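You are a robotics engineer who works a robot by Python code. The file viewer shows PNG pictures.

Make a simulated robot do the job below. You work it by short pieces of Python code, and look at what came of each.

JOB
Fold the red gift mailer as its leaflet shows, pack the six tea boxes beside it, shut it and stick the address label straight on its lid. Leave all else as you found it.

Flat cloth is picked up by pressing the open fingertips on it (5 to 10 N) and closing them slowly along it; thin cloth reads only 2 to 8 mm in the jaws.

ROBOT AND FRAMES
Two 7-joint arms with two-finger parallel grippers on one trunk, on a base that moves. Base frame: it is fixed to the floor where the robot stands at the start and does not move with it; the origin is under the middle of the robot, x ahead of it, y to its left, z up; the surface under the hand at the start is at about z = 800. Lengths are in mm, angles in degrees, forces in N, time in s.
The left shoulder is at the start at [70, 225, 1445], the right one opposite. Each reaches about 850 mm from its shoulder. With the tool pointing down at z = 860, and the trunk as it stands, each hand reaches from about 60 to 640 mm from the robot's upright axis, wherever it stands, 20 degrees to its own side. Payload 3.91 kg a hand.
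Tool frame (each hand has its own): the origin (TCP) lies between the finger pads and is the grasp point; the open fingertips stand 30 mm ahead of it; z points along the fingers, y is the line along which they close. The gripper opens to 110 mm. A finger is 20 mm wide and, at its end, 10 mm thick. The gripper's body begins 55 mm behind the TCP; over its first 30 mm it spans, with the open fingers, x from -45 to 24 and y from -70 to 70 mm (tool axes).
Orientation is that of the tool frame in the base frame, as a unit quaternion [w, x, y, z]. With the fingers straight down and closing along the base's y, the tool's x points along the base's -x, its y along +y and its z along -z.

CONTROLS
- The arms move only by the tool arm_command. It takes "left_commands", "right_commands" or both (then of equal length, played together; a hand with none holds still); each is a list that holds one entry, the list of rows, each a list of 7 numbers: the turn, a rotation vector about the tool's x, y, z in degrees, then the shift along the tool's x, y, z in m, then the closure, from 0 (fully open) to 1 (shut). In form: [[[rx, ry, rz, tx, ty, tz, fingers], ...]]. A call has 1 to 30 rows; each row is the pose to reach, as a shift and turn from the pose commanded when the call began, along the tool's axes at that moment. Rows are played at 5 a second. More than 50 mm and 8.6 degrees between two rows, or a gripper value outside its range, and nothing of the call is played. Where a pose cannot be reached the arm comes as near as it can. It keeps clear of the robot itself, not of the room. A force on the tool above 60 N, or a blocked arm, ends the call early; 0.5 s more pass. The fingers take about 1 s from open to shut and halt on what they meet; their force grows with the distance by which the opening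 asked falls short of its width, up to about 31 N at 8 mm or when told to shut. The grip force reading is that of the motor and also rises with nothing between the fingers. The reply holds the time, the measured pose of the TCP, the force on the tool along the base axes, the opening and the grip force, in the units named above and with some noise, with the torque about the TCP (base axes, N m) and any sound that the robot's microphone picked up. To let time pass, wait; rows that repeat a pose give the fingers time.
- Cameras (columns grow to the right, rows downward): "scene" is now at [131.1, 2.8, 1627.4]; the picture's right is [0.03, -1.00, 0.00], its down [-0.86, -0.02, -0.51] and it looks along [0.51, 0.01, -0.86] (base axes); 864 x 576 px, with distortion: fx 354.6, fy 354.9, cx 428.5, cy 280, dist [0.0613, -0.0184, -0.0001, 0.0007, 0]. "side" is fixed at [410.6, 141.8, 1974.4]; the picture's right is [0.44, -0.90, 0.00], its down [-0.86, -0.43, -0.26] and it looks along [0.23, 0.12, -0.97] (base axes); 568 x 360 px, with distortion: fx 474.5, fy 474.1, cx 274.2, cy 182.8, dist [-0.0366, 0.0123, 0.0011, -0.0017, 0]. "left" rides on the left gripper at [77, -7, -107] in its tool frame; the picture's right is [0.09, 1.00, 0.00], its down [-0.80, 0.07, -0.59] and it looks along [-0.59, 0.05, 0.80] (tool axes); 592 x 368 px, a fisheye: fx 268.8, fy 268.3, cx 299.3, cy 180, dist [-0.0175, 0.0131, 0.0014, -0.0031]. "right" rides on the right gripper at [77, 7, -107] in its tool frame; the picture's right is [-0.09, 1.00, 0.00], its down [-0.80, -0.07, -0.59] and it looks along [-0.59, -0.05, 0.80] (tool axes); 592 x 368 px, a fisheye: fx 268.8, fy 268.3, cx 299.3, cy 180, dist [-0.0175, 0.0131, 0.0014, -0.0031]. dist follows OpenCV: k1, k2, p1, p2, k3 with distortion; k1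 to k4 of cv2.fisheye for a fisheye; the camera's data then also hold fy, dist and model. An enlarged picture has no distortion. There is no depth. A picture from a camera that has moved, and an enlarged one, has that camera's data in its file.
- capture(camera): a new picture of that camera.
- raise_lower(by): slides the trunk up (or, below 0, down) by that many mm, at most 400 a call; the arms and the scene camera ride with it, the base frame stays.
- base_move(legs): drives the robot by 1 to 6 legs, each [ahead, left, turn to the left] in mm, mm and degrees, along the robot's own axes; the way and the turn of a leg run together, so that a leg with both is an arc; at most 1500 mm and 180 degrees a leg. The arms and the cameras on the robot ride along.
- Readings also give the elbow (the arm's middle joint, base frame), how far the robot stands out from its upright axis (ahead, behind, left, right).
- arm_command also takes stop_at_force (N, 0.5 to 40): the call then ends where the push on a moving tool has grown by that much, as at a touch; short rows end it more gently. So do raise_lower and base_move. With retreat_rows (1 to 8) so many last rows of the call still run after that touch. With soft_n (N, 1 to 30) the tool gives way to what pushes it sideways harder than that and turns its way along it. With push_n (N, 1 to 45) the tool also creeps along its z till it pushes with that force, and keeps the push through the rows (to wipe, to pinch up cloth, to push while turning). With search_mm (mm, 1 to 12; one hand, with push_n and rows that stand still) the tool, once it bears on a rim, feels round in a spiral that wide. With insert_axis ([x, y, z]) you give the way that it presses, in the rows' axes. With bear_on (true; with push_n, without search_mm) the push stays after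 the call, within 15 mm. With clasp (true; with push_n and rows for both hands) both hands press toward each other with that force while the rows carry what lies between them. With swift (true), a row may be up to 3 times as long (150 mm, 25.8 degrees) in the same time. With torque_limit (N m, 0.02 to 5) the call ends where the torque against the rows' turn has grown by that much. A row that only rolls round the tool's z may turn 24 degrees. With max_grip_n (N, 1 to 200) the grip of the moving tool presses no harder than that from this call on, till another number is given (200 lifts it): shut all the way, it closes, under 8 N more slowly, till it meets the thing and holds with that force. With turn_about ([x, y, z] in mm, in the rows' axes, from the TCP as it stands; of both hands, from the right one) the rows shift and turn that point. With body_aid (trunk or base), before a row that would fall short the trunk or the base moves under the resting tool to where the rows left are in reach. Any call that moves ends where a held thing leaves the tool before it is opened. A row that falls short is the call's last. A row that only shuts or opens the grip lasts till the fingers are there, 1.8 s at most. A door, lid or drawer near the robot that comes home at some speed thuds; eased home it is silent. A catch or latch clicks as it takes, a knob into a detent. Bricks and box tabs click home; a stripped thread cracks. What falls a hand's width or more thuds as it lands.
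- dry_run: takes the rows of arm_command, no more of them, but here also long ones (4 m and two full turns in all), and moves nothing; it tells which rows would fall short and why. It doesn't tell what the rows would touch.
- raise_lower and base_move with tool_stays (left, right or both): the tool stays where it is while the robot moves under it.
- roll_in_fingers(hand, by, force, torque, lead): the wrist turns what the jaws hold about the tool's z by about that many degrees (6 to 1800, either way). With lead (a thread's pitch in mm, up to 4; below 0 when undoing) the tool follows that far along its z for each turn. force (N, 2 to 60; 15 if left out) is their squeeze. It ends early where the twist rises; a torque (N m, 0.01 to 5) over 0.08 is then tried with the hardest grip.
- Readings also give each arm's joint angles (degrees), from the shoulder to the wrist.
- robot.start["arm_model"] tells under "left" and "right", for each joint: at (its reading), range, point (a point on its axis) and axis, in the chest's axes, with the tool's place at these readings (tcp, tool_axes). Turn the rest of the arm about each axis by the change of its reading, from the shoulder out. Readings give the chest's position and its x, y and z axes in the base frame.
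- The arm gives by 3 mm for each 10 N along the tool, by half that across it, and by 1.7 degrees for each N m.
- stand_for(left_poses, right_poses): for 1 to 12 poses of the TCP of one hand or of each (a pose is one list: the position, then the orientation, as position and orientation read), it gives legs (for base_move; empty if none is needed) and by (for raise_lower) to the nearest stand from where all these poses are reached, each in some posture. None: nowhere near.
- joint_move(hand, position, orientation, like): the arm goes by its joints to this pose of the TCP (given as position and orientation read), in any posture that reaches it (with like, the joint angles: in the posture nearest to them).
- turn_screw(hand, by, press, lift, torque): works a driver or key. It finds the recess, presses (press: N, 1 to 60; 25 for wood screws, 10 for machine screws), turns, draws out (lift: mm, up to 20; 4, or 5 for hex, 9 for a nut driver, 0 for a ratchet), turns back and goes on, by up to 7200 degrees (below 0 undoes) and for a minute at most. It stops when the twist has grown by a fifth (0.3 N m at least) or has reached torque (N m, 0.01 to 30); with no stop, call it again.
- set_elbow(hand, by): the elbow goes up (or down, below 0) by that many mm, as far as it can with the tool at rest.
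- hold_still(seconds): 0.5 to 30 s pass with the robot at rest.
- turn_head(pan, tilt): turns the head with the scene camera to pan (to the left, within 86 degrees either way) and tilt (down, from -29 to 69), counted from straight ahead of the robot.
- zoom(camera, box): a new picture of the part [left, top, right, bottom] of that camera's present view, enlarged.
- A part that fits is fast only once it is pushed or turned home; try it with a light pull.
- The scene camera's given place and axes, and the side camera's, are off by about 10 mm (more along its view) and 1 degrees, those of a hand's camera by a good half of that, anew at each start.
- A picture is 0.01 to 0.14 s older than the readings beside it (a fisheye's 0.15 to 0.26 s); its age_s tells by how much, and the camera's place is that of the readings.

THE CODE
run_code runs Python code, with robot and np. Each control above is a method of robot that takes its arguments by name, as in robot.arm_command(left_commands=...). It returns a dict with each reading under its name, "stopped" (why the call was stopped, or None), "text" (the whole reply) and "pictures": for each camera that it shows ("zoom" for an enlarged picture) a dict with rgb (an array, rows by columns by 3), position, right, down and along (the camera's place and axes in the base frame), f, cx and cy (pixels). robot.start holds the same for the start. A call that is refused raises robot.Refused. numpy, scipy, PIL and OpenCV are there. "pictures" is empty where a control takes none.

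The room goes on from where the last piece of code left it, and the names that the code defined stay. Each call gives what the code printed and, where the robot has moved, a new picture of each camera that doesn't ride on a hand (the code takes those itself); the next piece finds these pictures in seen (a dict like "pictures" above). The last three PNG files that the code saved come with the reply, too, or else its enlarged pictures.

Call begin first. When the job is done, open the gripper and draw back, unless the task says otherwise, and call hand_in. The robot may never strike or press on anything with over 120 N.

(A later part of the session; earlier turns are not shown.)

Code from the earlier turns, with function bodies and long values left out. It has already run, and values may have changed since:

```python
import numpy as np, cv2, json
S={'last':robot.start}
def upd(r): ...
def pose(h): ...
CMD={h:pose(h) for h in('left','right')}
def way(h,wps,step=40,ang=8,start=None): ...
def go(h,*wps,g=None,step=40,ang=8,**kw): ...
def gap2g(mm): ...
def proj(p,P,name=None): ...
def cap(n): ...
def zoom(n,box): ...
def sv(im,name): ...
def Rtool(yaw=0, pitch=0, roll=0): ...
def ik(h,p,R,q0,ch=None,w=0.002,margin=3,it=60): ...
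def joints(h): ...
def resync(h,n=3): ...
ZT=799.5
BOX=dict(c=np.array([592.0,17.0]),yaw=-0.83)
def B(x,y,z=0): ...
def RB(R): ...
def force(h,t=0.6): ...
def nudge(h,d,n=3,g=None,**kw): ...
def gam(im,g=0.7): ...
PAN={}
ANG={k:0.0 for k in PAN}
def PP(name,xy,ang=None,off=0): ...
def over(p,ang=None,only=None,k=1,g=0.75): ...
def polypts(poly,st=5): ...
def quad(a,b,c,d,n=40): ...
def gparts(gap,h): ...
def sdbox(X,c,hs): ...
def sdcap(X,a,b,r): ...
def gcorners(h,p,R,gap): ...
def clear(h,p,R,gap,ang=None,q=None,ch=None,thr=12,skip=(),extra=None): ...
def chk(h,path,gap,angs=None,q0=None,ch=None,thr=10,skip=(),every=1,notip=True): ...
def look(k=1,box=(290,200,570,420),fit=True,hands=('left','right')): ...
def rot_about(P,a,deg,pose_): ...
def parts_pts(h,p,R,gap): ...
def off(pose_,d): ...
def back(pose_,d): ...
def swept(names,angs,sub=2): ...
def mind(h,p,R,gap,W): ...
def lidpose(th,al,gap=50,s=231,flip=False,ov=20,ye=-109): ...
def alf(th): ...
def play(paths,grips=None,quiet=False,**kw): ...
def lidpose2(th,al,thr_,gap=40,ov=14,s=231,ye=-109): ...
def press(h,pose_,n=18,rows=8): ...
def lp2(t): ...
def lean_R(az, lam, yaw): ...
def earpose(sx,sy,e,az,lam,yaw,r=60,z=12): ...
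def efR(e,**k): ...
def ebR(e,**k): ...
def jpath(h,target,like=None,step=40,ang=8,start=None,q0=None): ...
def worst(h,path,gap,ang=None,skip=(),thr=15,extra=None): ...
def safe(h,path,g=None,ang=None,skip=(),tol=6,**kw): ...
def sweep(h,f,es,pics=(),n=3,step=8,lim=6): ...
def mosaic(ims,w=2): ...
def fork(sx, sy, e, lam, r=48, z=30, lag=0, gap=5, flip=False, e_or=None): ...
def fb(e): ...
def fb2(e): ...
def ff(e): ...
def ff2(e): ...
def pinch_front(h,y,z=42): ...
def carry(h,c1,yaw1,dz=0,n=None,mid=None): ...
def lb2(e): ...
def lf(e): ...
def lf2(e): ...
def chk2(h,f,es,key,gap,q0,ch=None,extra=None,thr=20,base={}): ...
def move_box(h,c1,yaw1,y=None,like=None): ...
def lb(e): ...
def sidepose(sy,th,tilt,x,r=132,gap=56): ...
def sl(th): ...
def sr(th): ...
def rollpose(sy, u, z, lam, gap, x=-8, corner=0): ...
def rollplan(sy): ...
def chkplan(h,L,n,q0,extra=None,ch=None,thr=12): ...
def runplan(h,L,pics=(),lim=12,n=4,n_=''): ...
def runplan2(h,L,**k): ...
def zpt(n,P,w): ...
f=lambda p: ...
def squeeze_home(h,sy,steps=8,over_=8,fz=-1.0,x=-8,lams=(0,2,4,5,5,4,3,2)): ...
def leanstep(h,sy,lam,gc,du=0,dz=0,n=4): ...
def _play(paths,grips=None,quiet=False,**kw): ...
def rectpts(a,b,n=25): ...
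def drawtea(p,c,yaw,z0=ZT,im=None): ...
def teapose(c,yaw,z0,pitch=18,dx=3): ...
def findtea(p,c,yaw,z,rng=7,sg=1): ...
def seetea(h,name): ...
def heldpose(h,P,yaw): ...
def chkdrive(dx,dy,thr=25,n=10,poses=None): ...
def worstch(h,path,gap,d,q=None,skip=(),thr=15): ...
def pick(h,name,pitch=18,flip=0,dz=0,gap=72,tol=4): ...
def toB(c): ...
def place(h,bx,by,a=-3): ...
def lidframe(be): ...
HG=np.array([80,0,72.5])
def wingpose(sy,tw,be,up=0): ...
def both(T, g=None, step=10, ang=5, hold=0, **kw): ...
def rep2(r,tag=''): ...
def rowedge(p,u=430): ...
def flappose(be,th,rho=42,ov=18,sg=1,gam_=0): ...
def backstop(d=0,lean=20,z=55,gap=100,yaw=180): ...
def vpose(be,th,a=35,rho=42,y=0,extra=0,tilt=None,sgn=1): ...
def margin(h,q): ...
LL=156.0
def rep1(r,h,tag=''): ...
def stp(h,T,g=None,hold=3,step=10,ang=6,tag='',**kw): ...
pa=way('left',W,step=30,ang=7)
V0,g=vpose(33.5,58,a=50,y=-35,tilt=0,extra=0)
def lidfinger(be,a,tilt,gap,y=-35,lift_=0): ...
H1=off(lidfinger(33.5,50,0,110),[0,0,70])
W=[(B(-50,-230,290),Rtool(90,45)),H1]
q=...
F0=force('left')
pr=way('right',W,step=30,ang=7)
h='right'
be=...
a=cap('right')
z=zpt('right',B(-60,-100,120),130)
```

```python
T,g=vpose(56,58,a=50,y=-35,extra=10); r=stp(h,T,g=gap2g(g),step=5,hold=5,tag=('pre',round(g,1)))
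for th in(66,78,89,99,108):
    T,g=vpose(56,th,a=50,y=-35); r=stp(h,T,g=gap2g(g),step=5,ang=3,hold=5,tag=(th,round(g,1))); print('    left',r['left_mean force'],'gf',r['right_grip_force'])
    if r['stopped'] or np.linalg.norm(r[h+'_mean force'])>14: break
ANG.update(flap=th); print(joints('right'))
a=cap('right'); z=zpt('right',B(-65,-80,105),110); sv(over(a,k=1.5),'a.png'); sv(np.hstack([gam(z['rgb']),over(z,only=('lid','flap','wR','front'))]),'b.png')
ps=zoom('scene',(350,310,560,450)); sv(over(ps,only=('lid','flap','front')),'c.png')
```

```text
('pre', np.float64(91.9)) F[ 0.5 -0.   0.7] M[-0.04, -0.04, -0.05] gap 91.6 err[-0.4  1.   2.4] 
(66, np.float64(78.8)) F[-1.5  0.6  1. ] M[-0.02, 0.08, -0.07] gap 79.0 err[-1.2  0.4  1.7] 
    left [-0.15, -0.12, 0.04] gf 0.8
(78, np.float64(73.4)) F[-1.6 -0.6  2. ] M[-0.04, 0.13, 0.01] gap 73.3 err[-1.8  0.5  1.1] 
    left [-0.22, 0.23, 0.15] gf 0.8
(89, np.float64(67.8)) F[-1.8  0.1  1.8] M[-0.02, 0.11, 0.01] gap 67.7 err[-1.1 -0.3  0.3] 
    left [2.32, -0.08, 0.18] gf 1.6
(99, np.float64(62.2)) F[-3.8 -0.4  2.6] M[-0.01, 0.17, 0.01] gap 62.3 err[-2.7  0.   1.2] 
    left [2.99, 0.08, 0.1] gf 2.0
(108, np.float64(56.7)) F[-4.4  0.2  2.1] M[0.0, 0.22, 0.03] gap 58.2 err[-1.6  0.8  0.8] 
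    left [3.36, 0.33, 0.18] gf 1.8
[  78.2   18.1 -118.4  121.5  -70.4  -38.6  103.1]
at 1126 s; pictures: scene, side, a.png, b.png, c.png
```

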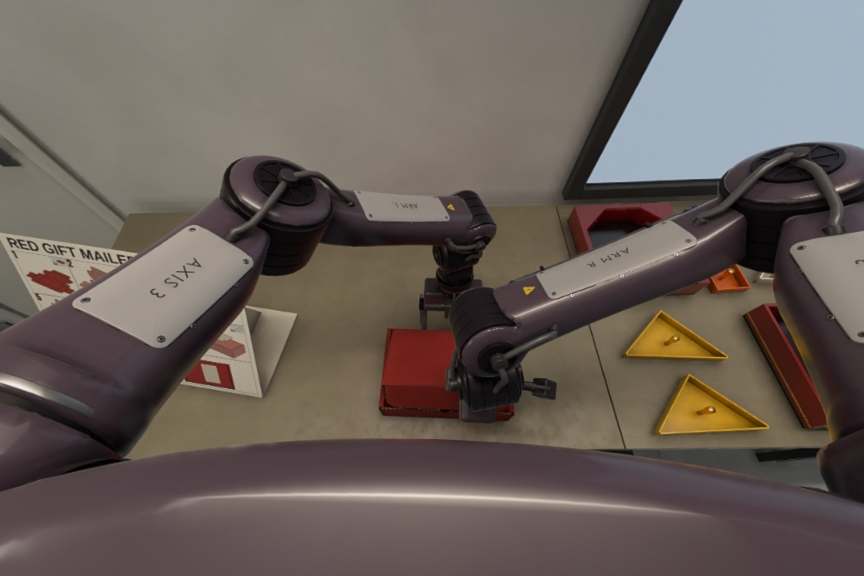

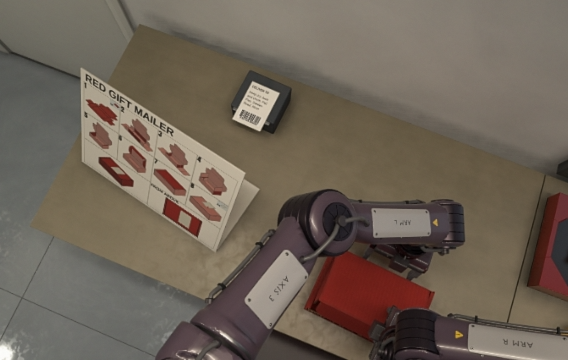

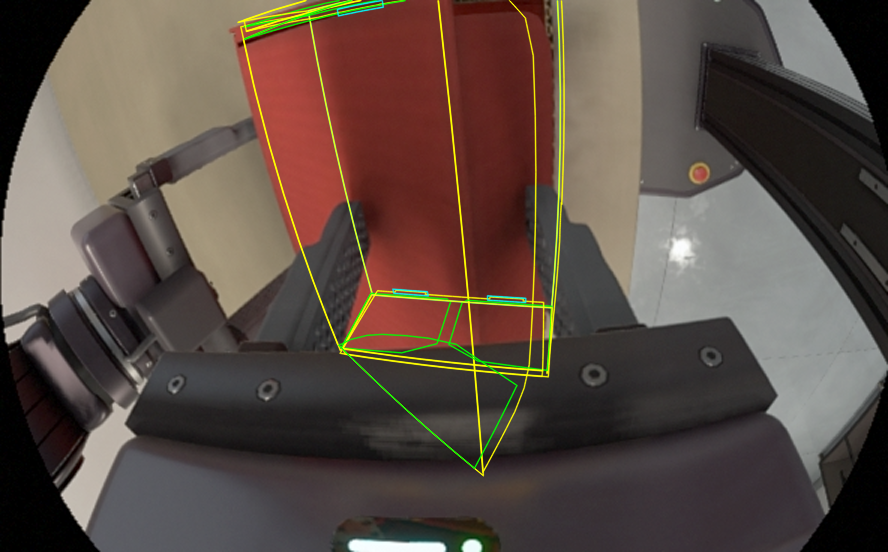

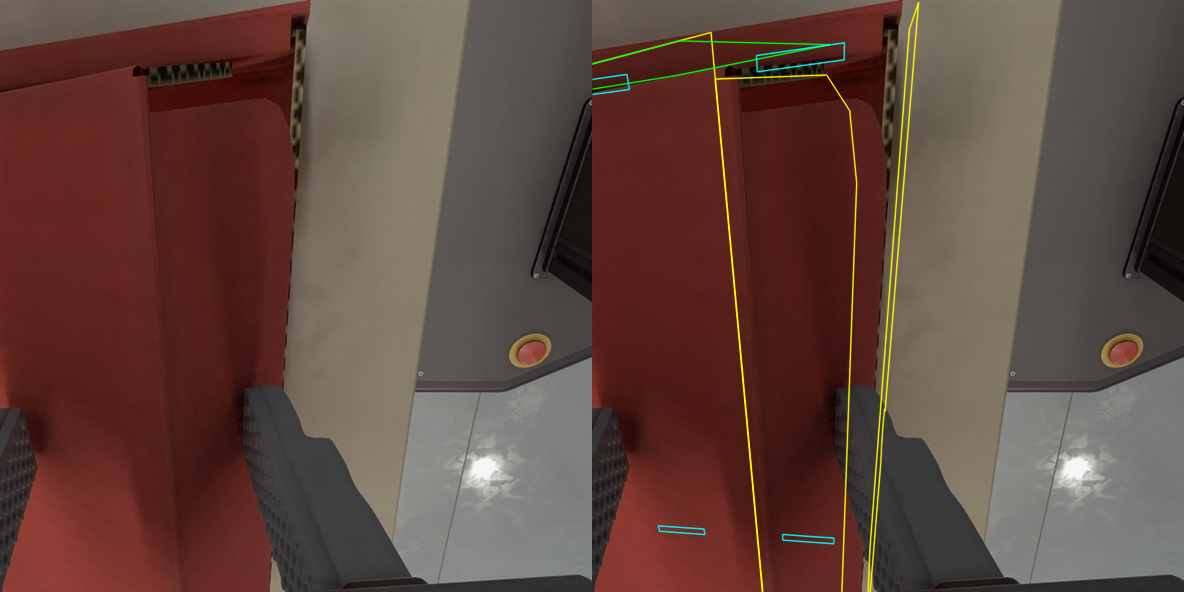

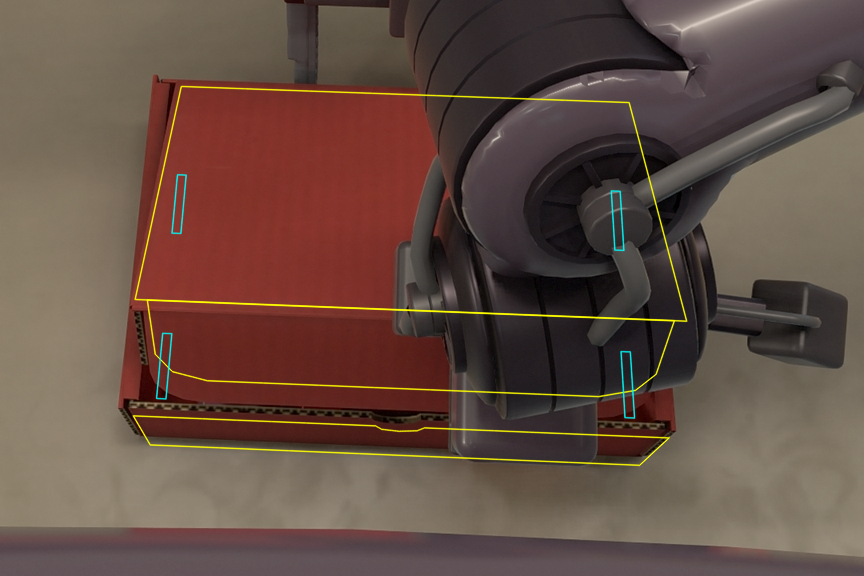

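```python
from scipy.optimize import least_squares
def fitstate(obs,x0=None,prior=1e-2):
    B0=(np.array(BOX['c'],float),BOX['yaw'])
    def res(x):
        BOX['c']=B0[0]+x[:2]; BOX['yaw']=B0[1]+x[2]; an={'lid':x[3],'flap':x[4]}; out=[]
        for p,n,xy,uv,o in obs:
            if np.ndim(xy)==1: out+=list((proj(p,PP(n,xy,an,o))[0]-uv))
            else:
                a,b=proj(p,PP(n,xy,an,o)); d=(b-a)/np.linalg.norm(b-a); out.append(np.cross(d,np.array(uv)-a))
        return np.r_[out,prior*x[:3]]
    s=least_squares(res,x0 or [0,0,0,ANG['lid'],ANG['flap']]); r=res(s.x); BOX['c'],BOX['yaw']=B0
    print('fit',s.x.round(1),'res',r.round(1)); return s.x
PAN['lid']=PAN['lid'][:3]+([(152.5,-112.5),(308.5,-112.5),(308.5,112.5),(152.5,112.5)],)
PAN['flap']=('lid',(308.5,0),(0,-1),[(x+1.5,y) for x,y in PAN['flap'][3]])
obs=[(ps,'front',(-152.5,120),(131,405),0),(ps,'front',(-152.5,-120),(668,428),0),(ps,'lid',(308.5,113),(133,307),0),
     (ps,'flap',[(375.5,86),(375.5,0)],(230,404),-1.35),(ps,'lid',[(152.5,100),(152.5,0)],(280,83),-1.35),
     (z,'lid',(308.5,-113),(138,69),0),(z,'front',(-152.5,-120),(299,30),0),(z,'flap',[(375.5,-86),(375.5,0)],(293,240),-1.35),(z,'flap',[(315,-107.5),(350,-107.5)],(210,104),-1.35)]
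x=fitstate(obs)
```

```text
fit [ 4.8  4.3  0.3 59.4 99.3] res [-5.7  0.5 -9.  -3.8 -7.7  0.8 -0.3  3.9 -0.3 -2.8  2.  -2.9 -0.1  1.6  0.   0.   0. ]
at 1126 s; pictures: none, as the robot has not moved
```

```python
BOX['c']=np.array(BOX['c'],float)+[4.5,3]; ANG.update(lid=59.4,flap=99.3)
def vgo(be,th,tag='',**kw):
    T,g=vpose(be,th,a=45,rho=35,y=-38); T=off(T,[1.3,0,-0.5]); r=stp(h,T,g=gap2g(g-1.5),step=4,ang=2.5,hold=5,tag=(be,th,round(g,1)),**kw); print('    left',r['left_mean force'],'gf',r['right_grip_force']); return r
print(CMD[h][0],vpose(59.5,107,a=45,rho=35,y=-38))
r=vgo(59.5,107)
ANG.update(lid=59.5,flap=107)
def view():
    global z,ps
    z=zpt('right',B(-65,-80,100),100); sv(np.hstack([gam(z['rgb']),over(z,only=('lid','flap','wR','front'))]),'b.png')
    ps=zoom('scene',(365,345,485,425)); sv(np.vstack([gam(ps['rgb'],0.6)[200:],over(ps,only=('lid','flap','front'))[200:]]),'c.png')
view()
```

```text
[483.6 -93.2 955. ] ((array([483.2, -93.2, 952.6]), array([[-0. , -1. ,  0.2],
       [-1. ,  0. , -0. ],
       [ 0. , -0.2, -1. ]])), np.float64(50.4807635891298))
(59.5, 107, np.float64(50.5)) F[-3.4 -0.4  2.8] M[0.01, 0.05, -0.01] gap 50.2 err[-1.6  1.   1.2] 
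    left [2.72, 0.06, -0.09] gf 3.9
at 1127 s; pictures: scene, side, b.png, c.png
```

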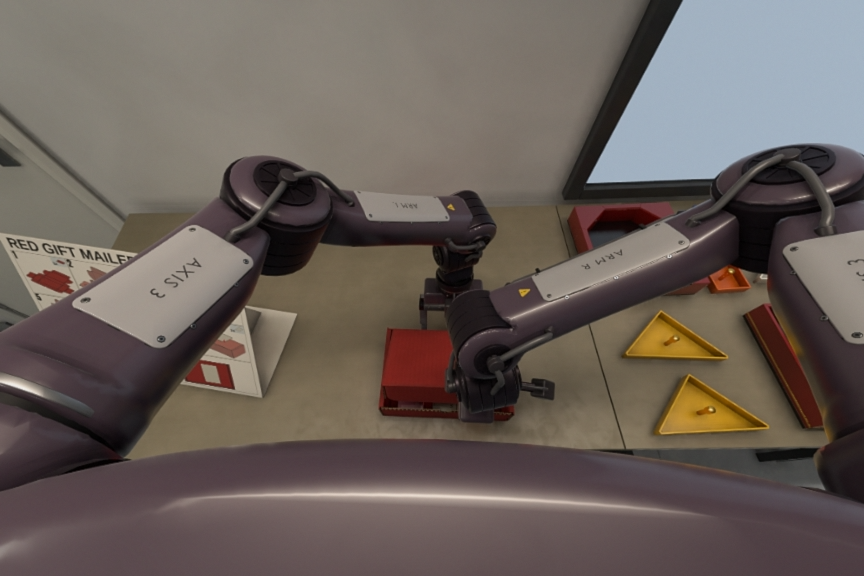

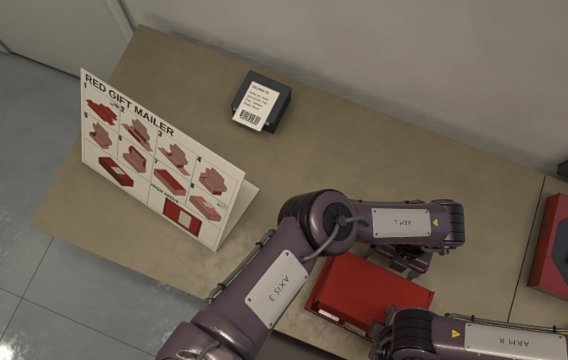

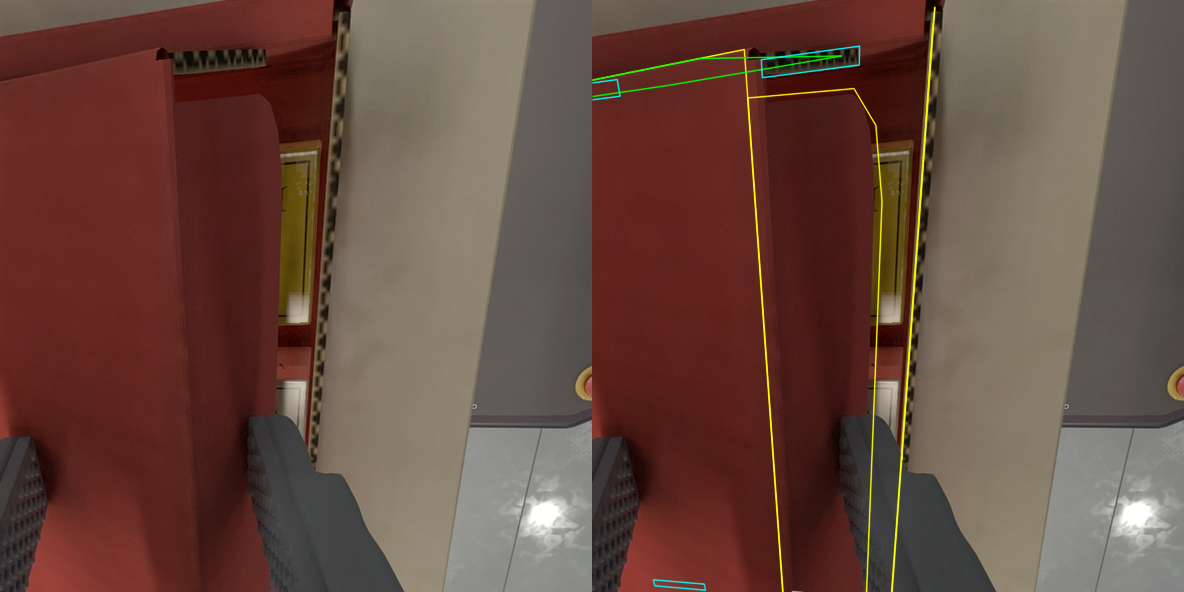

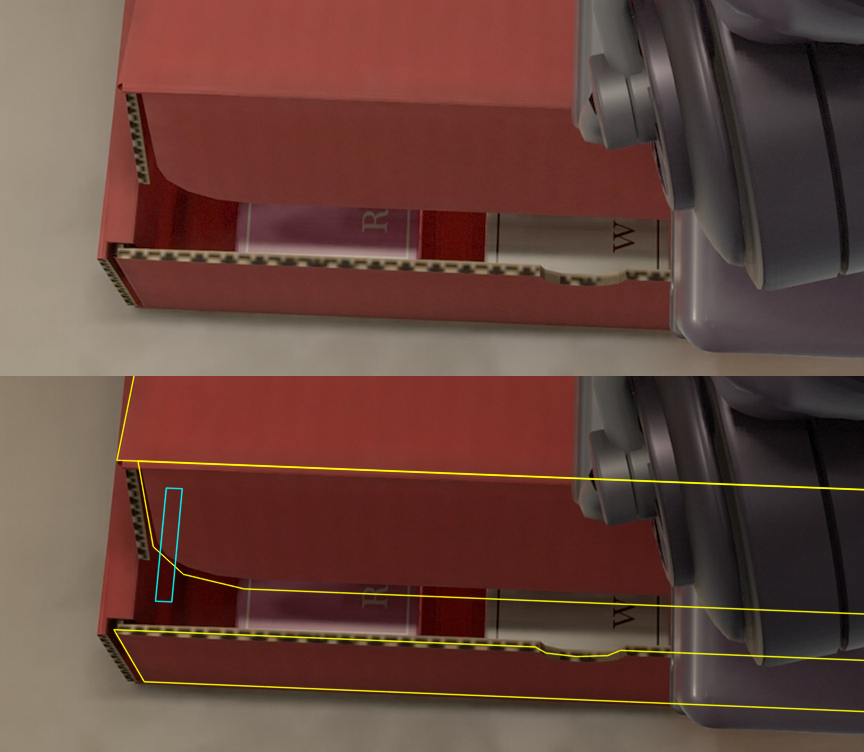

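```python
for be,th in((63,106),(67,105),(71,103)):
    r=vgo(be,th)
    if r['stopped'] or np.linalg.norm(r[h+'_mean force'])>12: break
ANG.update(lid=be,flap=th); print(joints('right'))
view()
```

```text
(63, 106, np.float64(51.0)) F[-2.3  1.2  3.3] M[0.0, -0.03, 0.01] gap 50.2 err[-1.4  0.7  1.2] 
    left [2.99, 0.15, 0.1] gf 3.2
(67, 105, np.float64(51.5)) F[-1.8 -0.6  2.3] M[-0.01, -0.02, 0.0] gap 51.4 err[-0.5  1.3  1.5] 
    left [2.73, -0.05, -0.07] gf 2.9
(71, 103, np.float64(52.6)) F[-1.9 -0.2  1.2] M[-0.02, 0.06, 0.0] gap 51.5 err[-2.   1.   1.5] 
    left [1.28, -0.01, -0.05] gf 1.9
[  71.5   10.7 -124.9  118.3  -74.6  -56.4  113.8]
at 1133 s; pictures: scene, side, b.png, c.png
```

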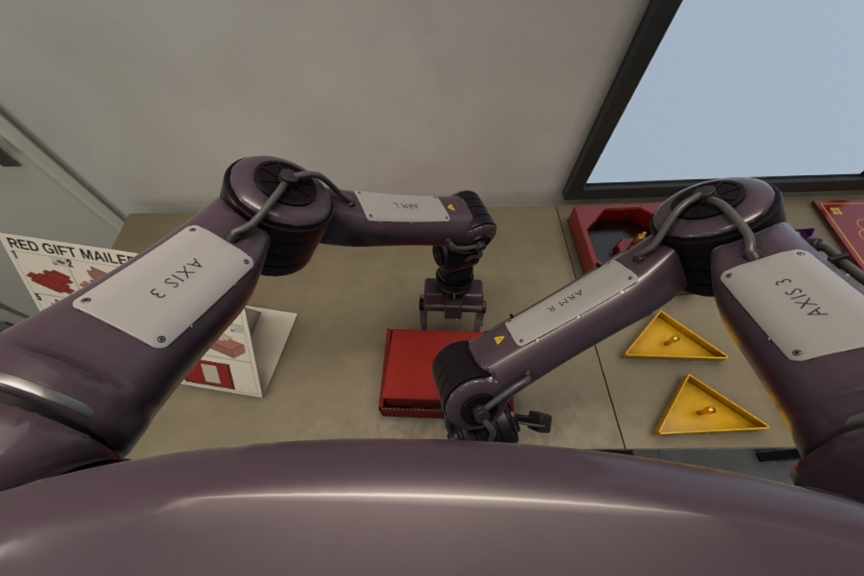

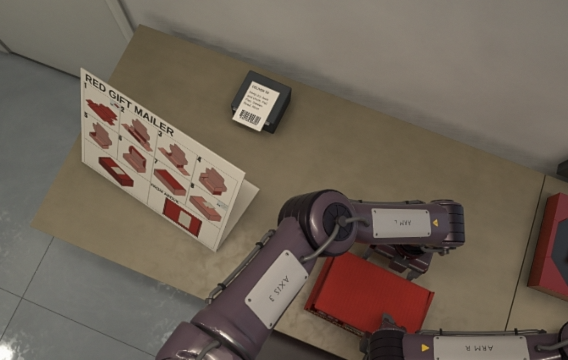

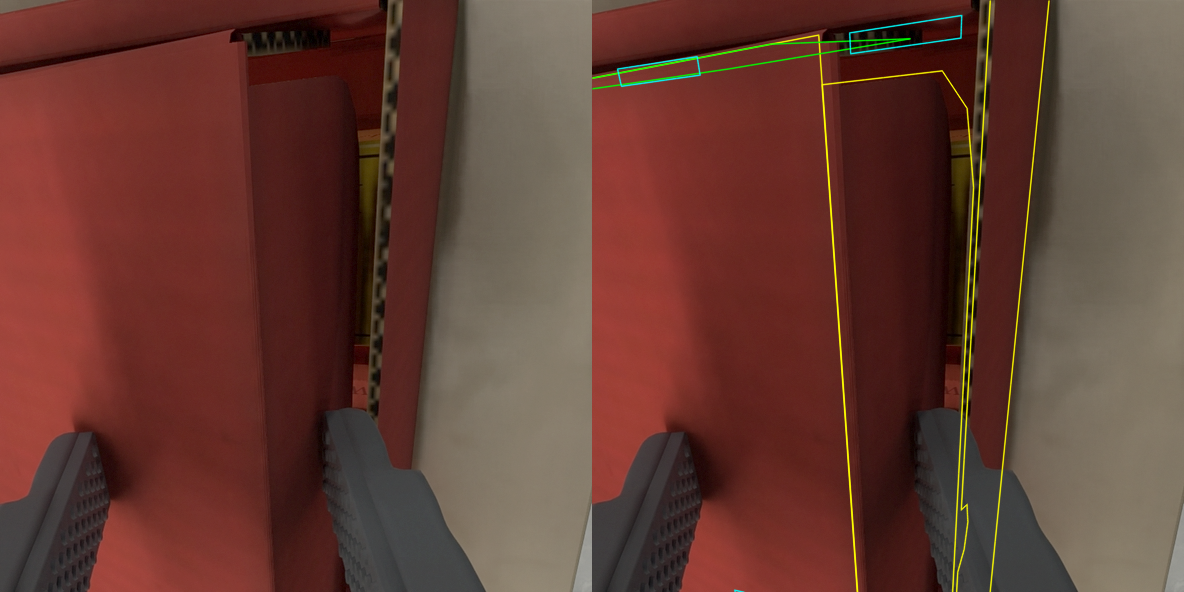

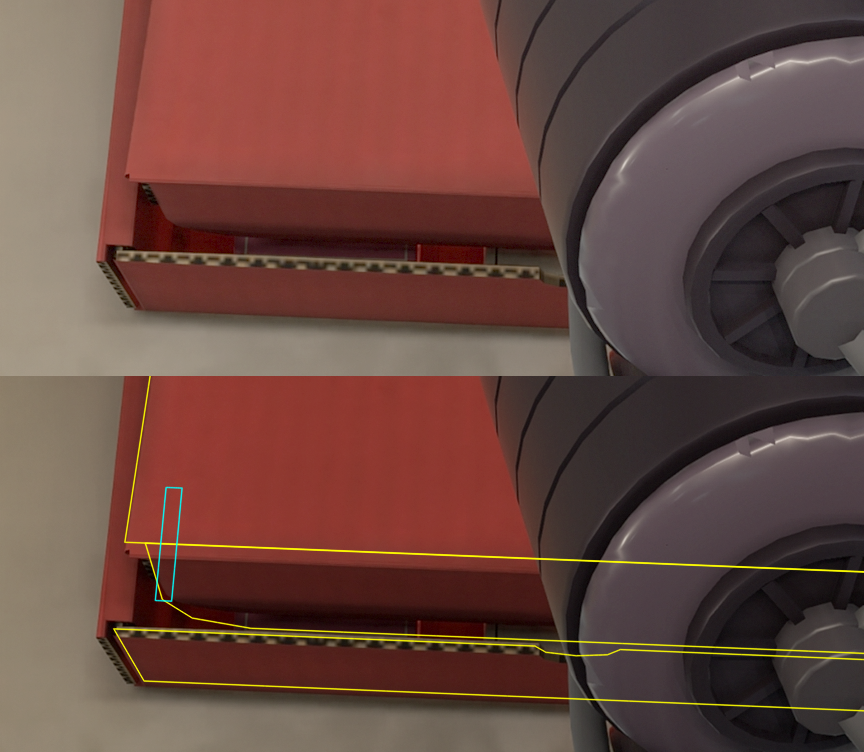

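```python
T,g=vpose(71,103,a=45,rho=35,y=-38); tl=np.degrees(np.arcsin(T[1][0,2])); print(tl)
r=stp(h,off(lidfinger(71.5,45,tl-3,62,y=-38),[1,0,-0.5]),g=gap2g(62),step=3,hold=5,tag='open1')
r=stp(h,off(lidfinger(72.5,45,tl-9,80,y=-38),[0.5,0,-0.5]),g=gap2g(80),step=3,hold=5,tag='open2')
z0=zpt('right',B(-65,-80,90),100)
for be,t in((76,14),(80,11),(84,9)):
    r=stp(h,lidfinger(be,45,t,80,y=-38),step=4,tag=be); print('    left',r['left_mean force'])
    if r['stopped'] or np.linalg.norm(r[h+'_mean force'])>14: break
ANG.update(lid=be,flap=95); view(); sv(gam(z0['rgb']),'a.png')
```

```text
23.93943585949634
open1 F[0.  0.1 0. ] M[0.02, -0.01, -0.04] gap 62.3 err[-0.5  0.1 -0.7] 
open2 F[ 0.2  0.  -0.1] M[0.04, 0.0, 0.01] gap 80.2 err[-0.   0.8 -0.6] 
76 F[ 1.4 -0.6  2.2] M[-0.03, -0.13, 0.01] gap 80.3 err[-0.6  1.7  1.5] 
    left [0.06, -0.29, 0.25]
80 F[-0.3 -1.9  9.6] M[0.01, -0.51, 0.04] gap 80.4 err[-0.6  0.5  4.5] 
    left [0.07, -0.13, 0.07]
84 F[-1.3 -3.4 27.3] M[-0.12, -1.23, -0.17] gap 80.5 err[-0.2  0.5 10.6] 
    left [-0.12, -0.05, -0.08]
at 1139 s; pictures: scene, side, b.png, c.png, a.png
```

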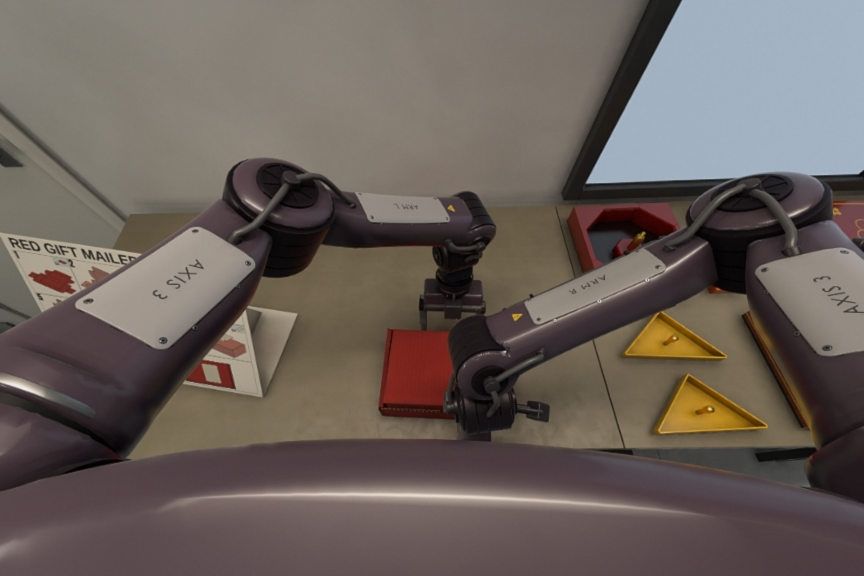

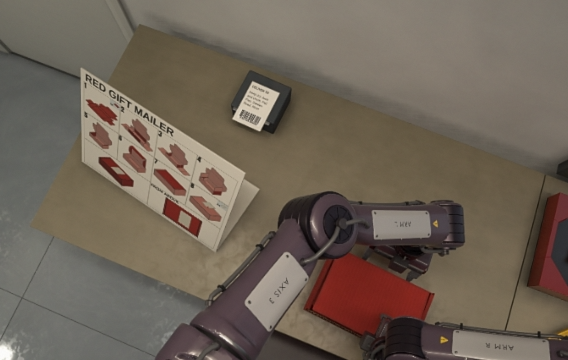

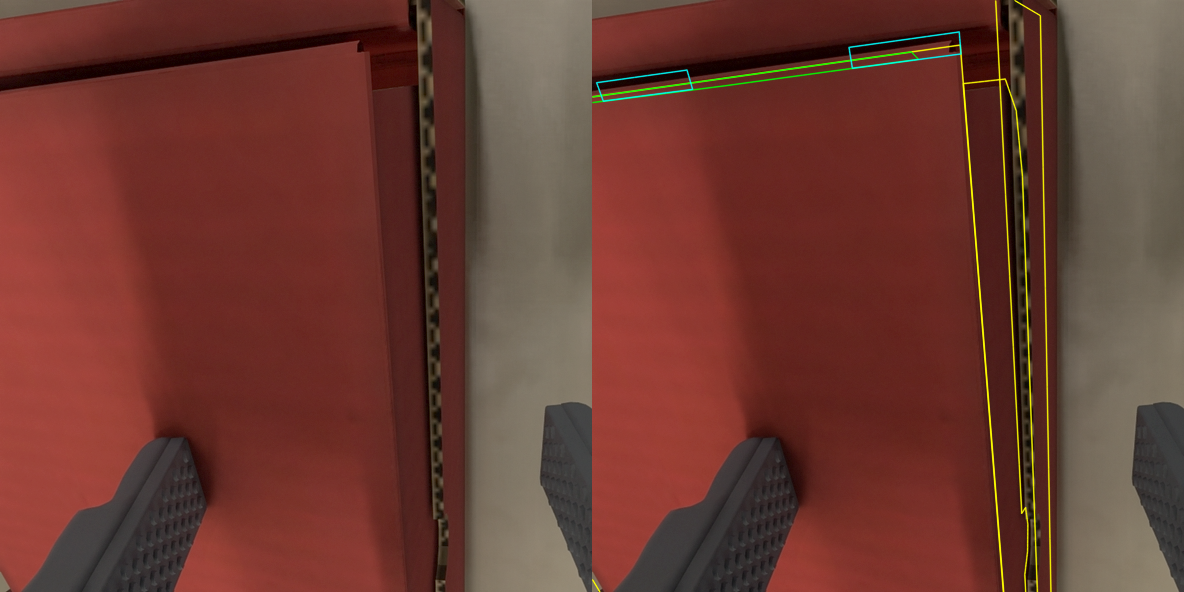

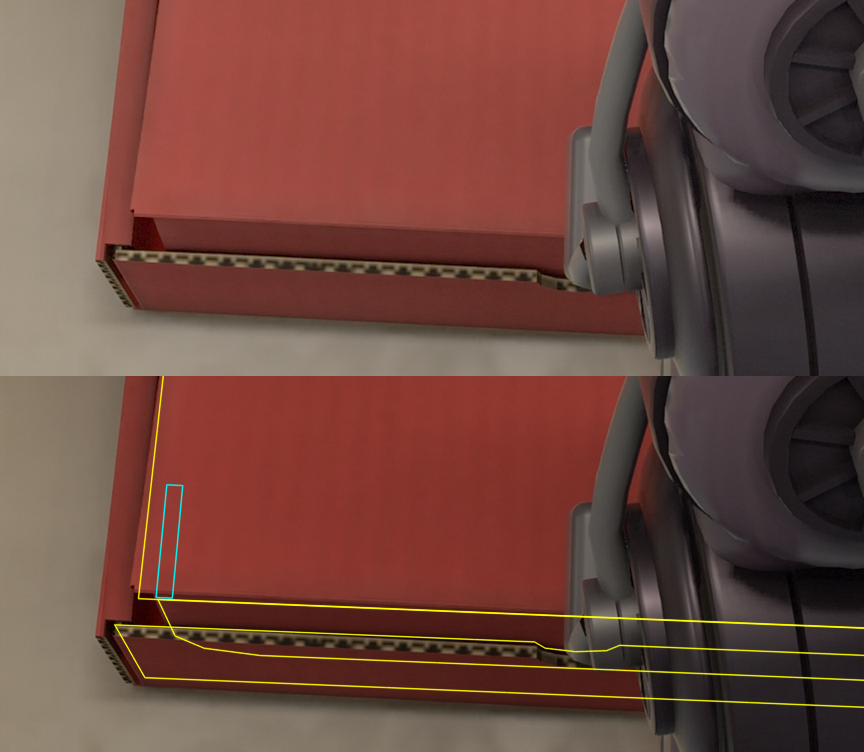

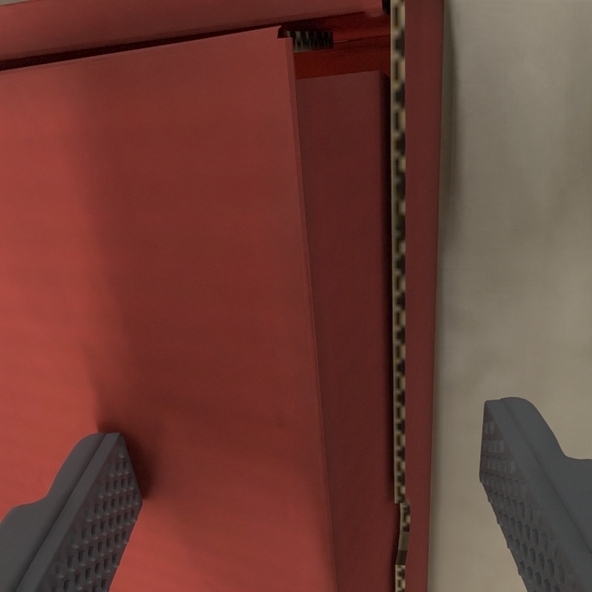

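```python
r=stp(h,lidfinger(75,45,10,80,y=-38),step=4,tag='relieve')
r=stp(h,lidfinger(68,45,6,80,y=-38),step=6,tag='up'); upd(robot.hold_still(seconds=3))
ANG.update(lid=78,flap=97); view()
a=zpt('right',B(-72,-100,60),45); sv(gam(a['rgb'],0.5),'a.png')
```

```text
relieve F[ 0.1 -0.2  0.3] M[0.02, -0.02, 0.02] gap 80.1 err[-1.3 -0.  -0.3] 
up F[ 0.2 -0.3  0.6] M[0.01, 0.0, 0.02] gap 80.1 err[-1.4  0.7 -0.5]
at 1145 s; pictures: scene, side, b.png, c.png, a.png
```

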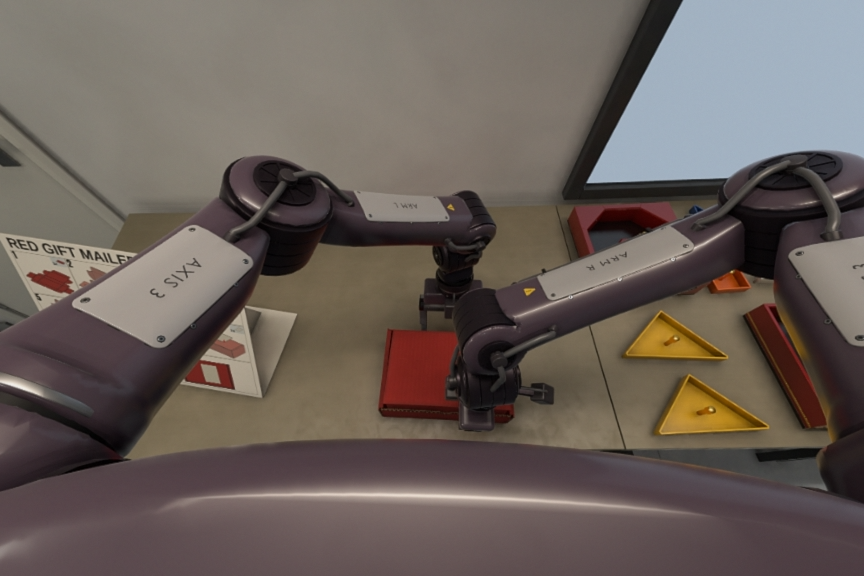

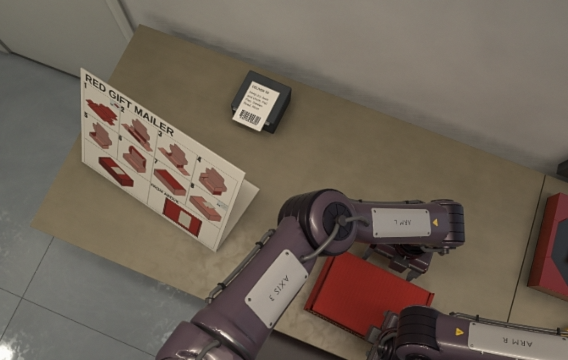

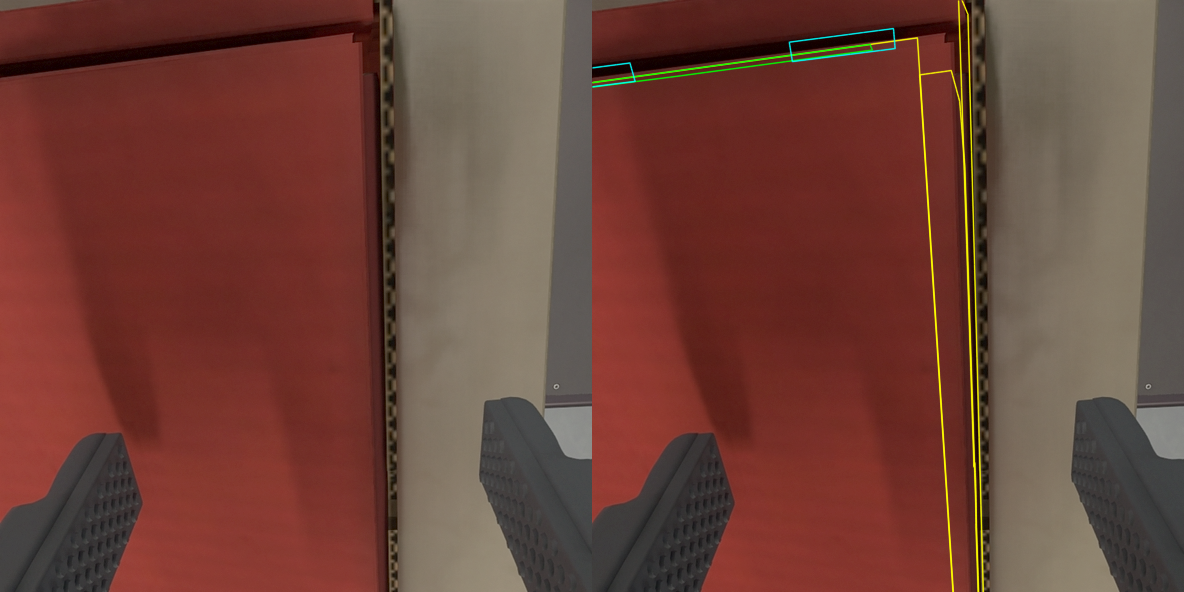

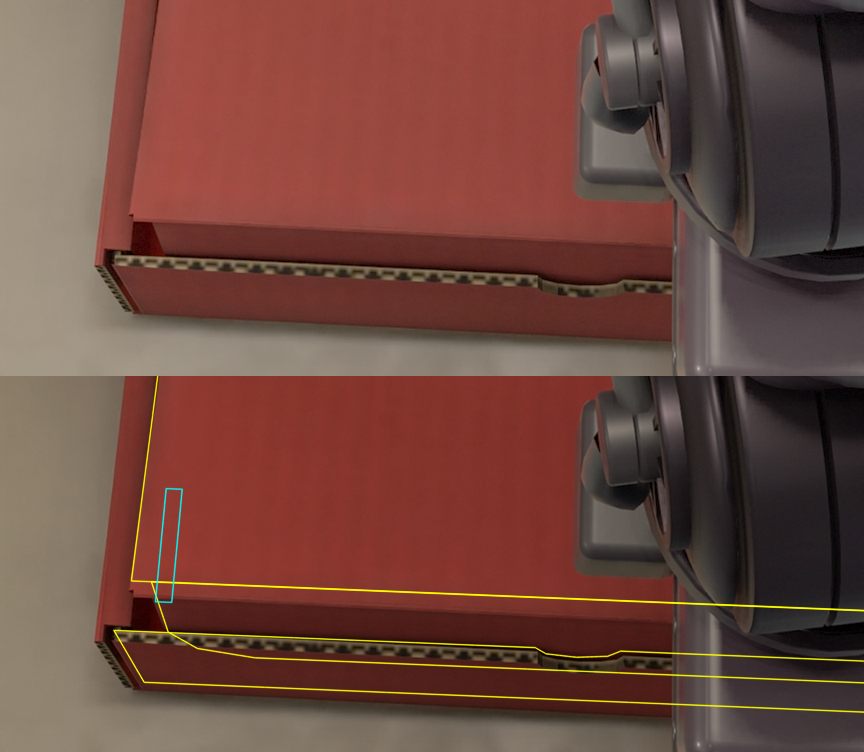

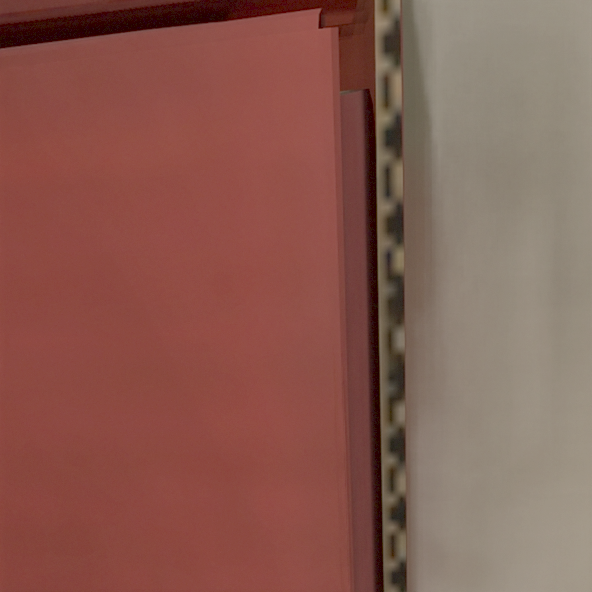

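```python
BOX['c']=np.array(BOX['c'],float)+[-2.5,0]; BOX['yaw']=-0.6
r=stp(h,lidfinger(76,45,6,80,y=-38),step=6,tag='near')
for be in(77.5,78.5,79.5,80.5,81.5):
    r=stp(h,lidfinger(be,45,6,80,y=-38),step=3,tag=be)
    if r[h+'_mean force'][2]>8: break
p,R=pose(h); tip=p+R@[0,-40,30]; print('tip',toB(tip[:2]),tip[2]-ZT)
r=stp(h,lidfinger(72,45,6,80,y=-38),step=6,tag='up')
```

```text
near F[-0.3  0.2 -0.3] M[0.0, 0.0, 0.03] gap 80.1 err[-1.1  1.   0.2] 
77.5 F[-0.6 -0.5  1.7] M[-0.08, -0.09, -0.02] gap 80.1 err[-2.   0.2  0.4] 
78.5 F[-0.8 -1.1  4.5] M[-0.03, -0.14, -0.05] gap 80.0 err[-1.6  0.2  1.8] 
79.5 F[-0.4 -2.1  9. ] M[-0.07, -0.34, -0.09] gap 80.3 err[-0.   0.5  2.6] 
tip [-28.6 -37.2] 97.29240147589962
up F[ 0.2 -0.4  0.2] M[-0.02, 0.03, 0.01] gap 80.3 err[-0.3 -0.2  1. ]
at 1150 s; pictures: scene, side
```

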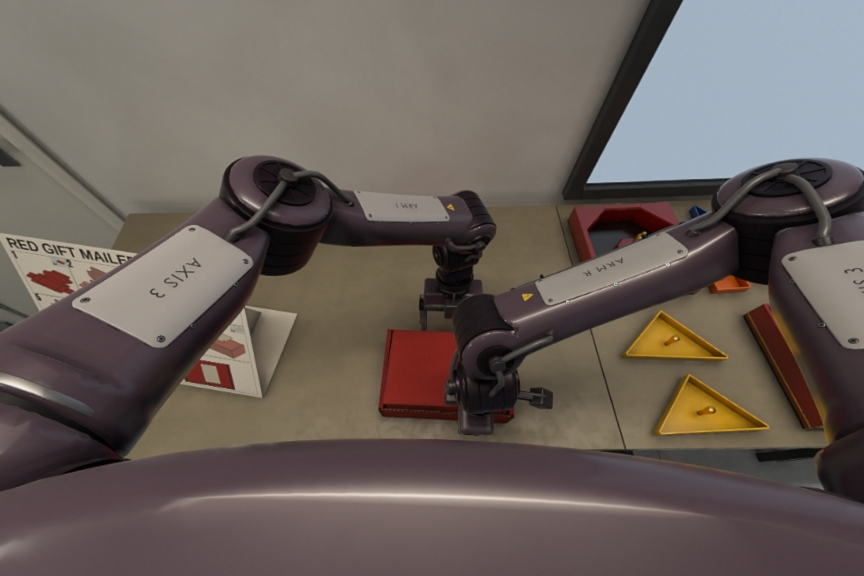

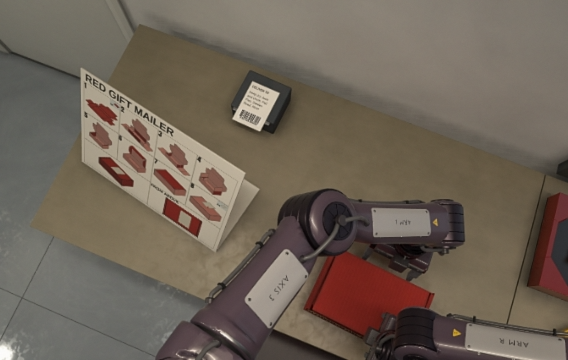

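```python
def frontfinger(be,th,rho,tilt,gap,pen=0,y=-30):
    s,n=lidframe(be); f,m=lidframe(be+th); P2=HG+s*LL+[0,y,0]+f*rho-m*(1.4-pen)
    u=np.array([-np.cos(np.radians(tilt)),0,-np.sin(np.radians(tilt))]); zt=np.array([-u[2],0,u[0]]); R=np.array([np.cross(u,zt),u,zt]).T
    return (B(*(P2-u*gap/2-zt*30)),RB(R))
r=stp(h,off(frontfinger(78,97,17,15,72,pen=-9),[0,0,10]),g=gap2g(72),step=6,tag='above')
r=stp(h,frontfinger(78,97,17,15,72,pen=-6),step=5,tag='front')
for pen in(-2,1,3,4.5,6,7.5,9,10.5):
    r=stp(h,frontfinger(78,97,17,15,72,pen=pen),step=3,tag=pen); print('    left',r['left_mean force'])
    if r[h+'_mean force'][0]<-6.5: break
view()
```

```text
above F[ 0.2 -0.4  0.1] M[-0.01, 0.0, -0.02] gap 72.2 err[ 0.8 -0.2  0.8] 
front F[-0.2 -0.1 -0.1] M[-0.01, 0.03, 0.02] gap 72.2 err[-1.2  1.1 -0.1] 
-2 F[ 0.1 -0.3 -0.4] M[0.04, 0.02, 0.02] gap 72.2 err[-0.3  0.2  0.6] 
    left [-0.02, 0.22, 0.06]
1 F[-1.8  0.2  0.5] M[-0.05, 0.08, 0.03] gap 72.4 err[-2.1 -0.2  0.6] 
    left [0.16, 0.02, -0.05]
3 F[-3.1 -0.5  1. ] M[-0.05, 0.13, 0.01] gap 72.4 err[-1.5 -0.1  1.6] 
    left [1.21, 0.06, 0.23]
4.5 F[-4.  -1.   1.4] M[-0.01, 0.17, 0.03] gap 72.8 err[-2.8 -0.1  1.5] 
    left [2.37, 0.02, -0.32]
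6 F[-5.6 -0.8  1.8] M[-0.04, 0.25, 0.03] gap 72.8 err[-4.1  0.7  0.9] 
    left [3.86, 0.18, 0.38]
7.5 F[-5.5  0.3  1.5] M[-0.02, 0.27, 0.03] gap 72.8 err[-3.2  0.3  0.9] 
    left [3.78, -0.16, 0.53]
9 F[-6.3 -1.   1.7] M[0.01, 0.29, 0.03] gap 72.9 err[-4.2 -0.3  0.4] 
    left [4.15, 0.21, 0.31]
10.5 F[-7.  -0.2  1.6] M[-0.02, 0.31, 0.03] gap 73.1 err[-4.7  0.5  0.6] 
    left [4.59, -0.26, -0.3]
at 1161 s; pictures: scene, side, b.png, c.png
```

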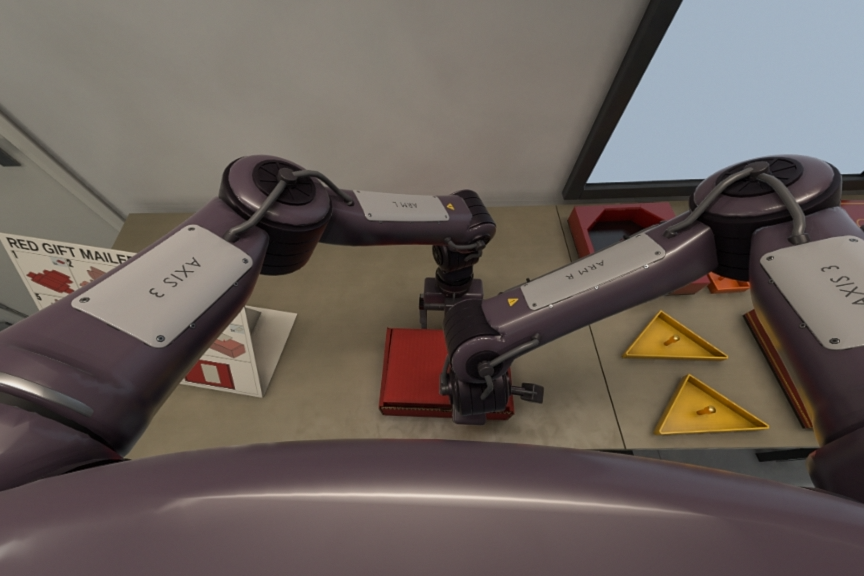

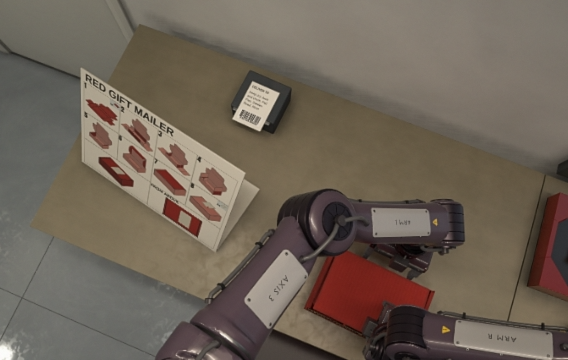

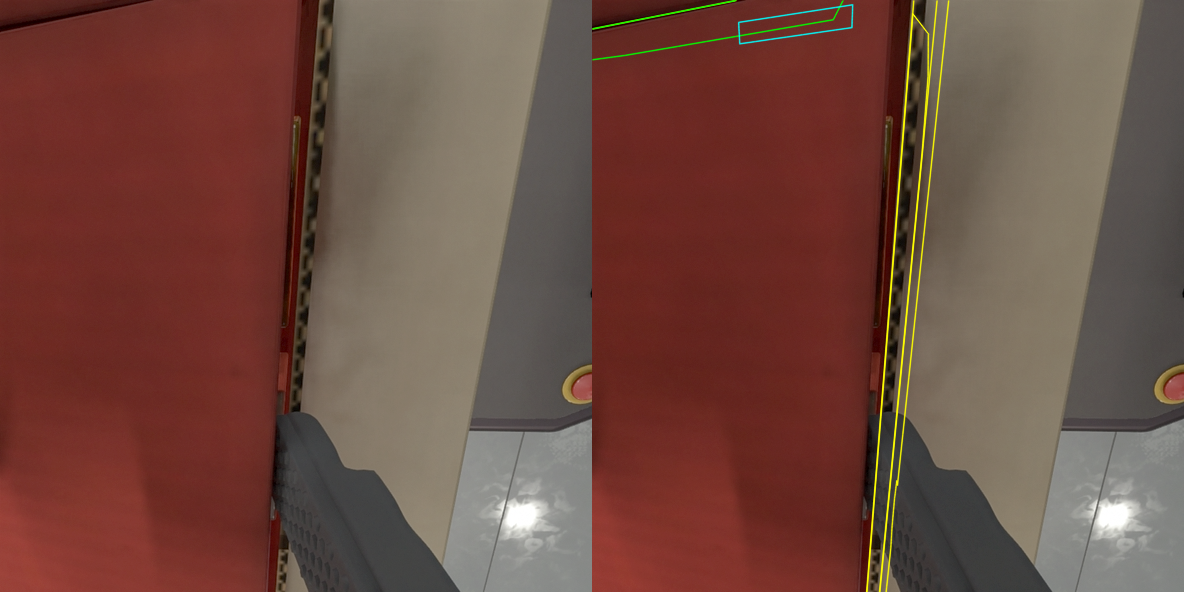

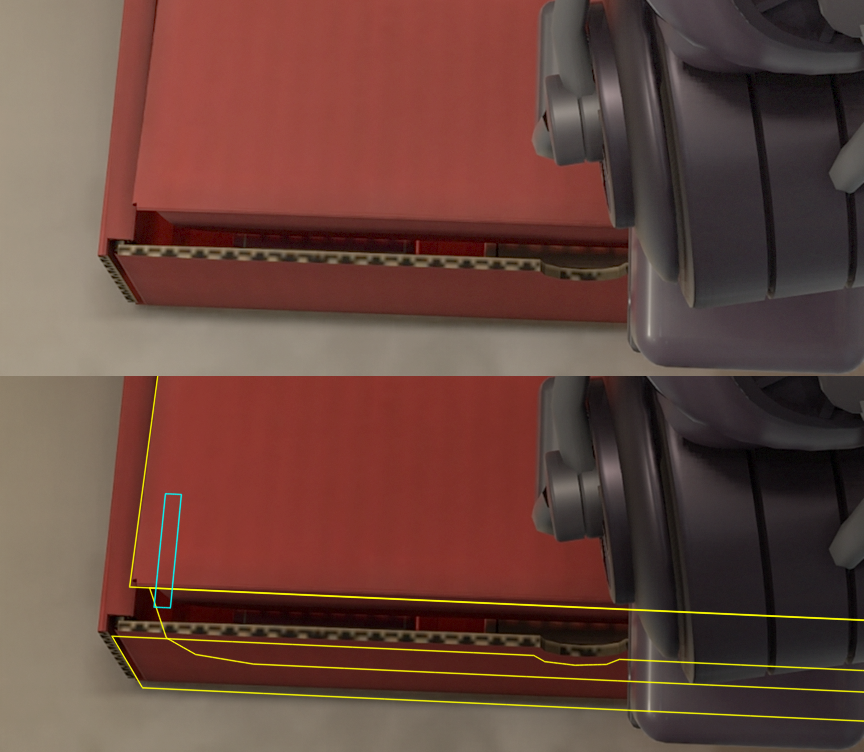

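```python
BOX['c']=np.array(BOX['c'],float)+[4.5,0]; BOX['yaw']=-0.4
for be,pen in((74,6),(70,6),(66,6),(62,5.5),(57,4.5)):
    r=stp(h,frontfinger(be,97,17,15-(78-be)*0.8,72,pen=pen),step=4,tag=be); print('    left',r['left_mean force'])
ANG.update(lid=57,flap=103); view()
```

```text
74 F[-6.2  0.6  1. ] M[0.02, 0.29, 0.04] gap 73.1 err[-3.6  1.   1. ] 
    left [5.57, -0.11, -0.13]
70 F[-5.6  1.   1.4] M[0.01, 0.25, -0.01] gap 73.0 err[-3.9  0.6  0.4] 
    left [5.44, -0.01, -0.01]
66 F[-6.6  0.3  2.1] M[0.01, 0.29, 0.0] gap 73.4 err[-4.2  0.5  0.4] 
    left [5.78, 0.02, 0.08]
62 F[-6.1  0.8  1.8] M[-0.01, 0.28, 0.0] gap 73.0 err[-2.9  1.4  0.7] 
    left [5.49, 0.26, -0.21]
57 F[-5.   1.   2.2] M[-0.01, 0.21, -0.01] gap 72.9 err[-3.7  1.2  1.5] 
    left [5.38, -0.03, 0.0]
at 1167 s; pictures: scene, side, b.png, c.png
```

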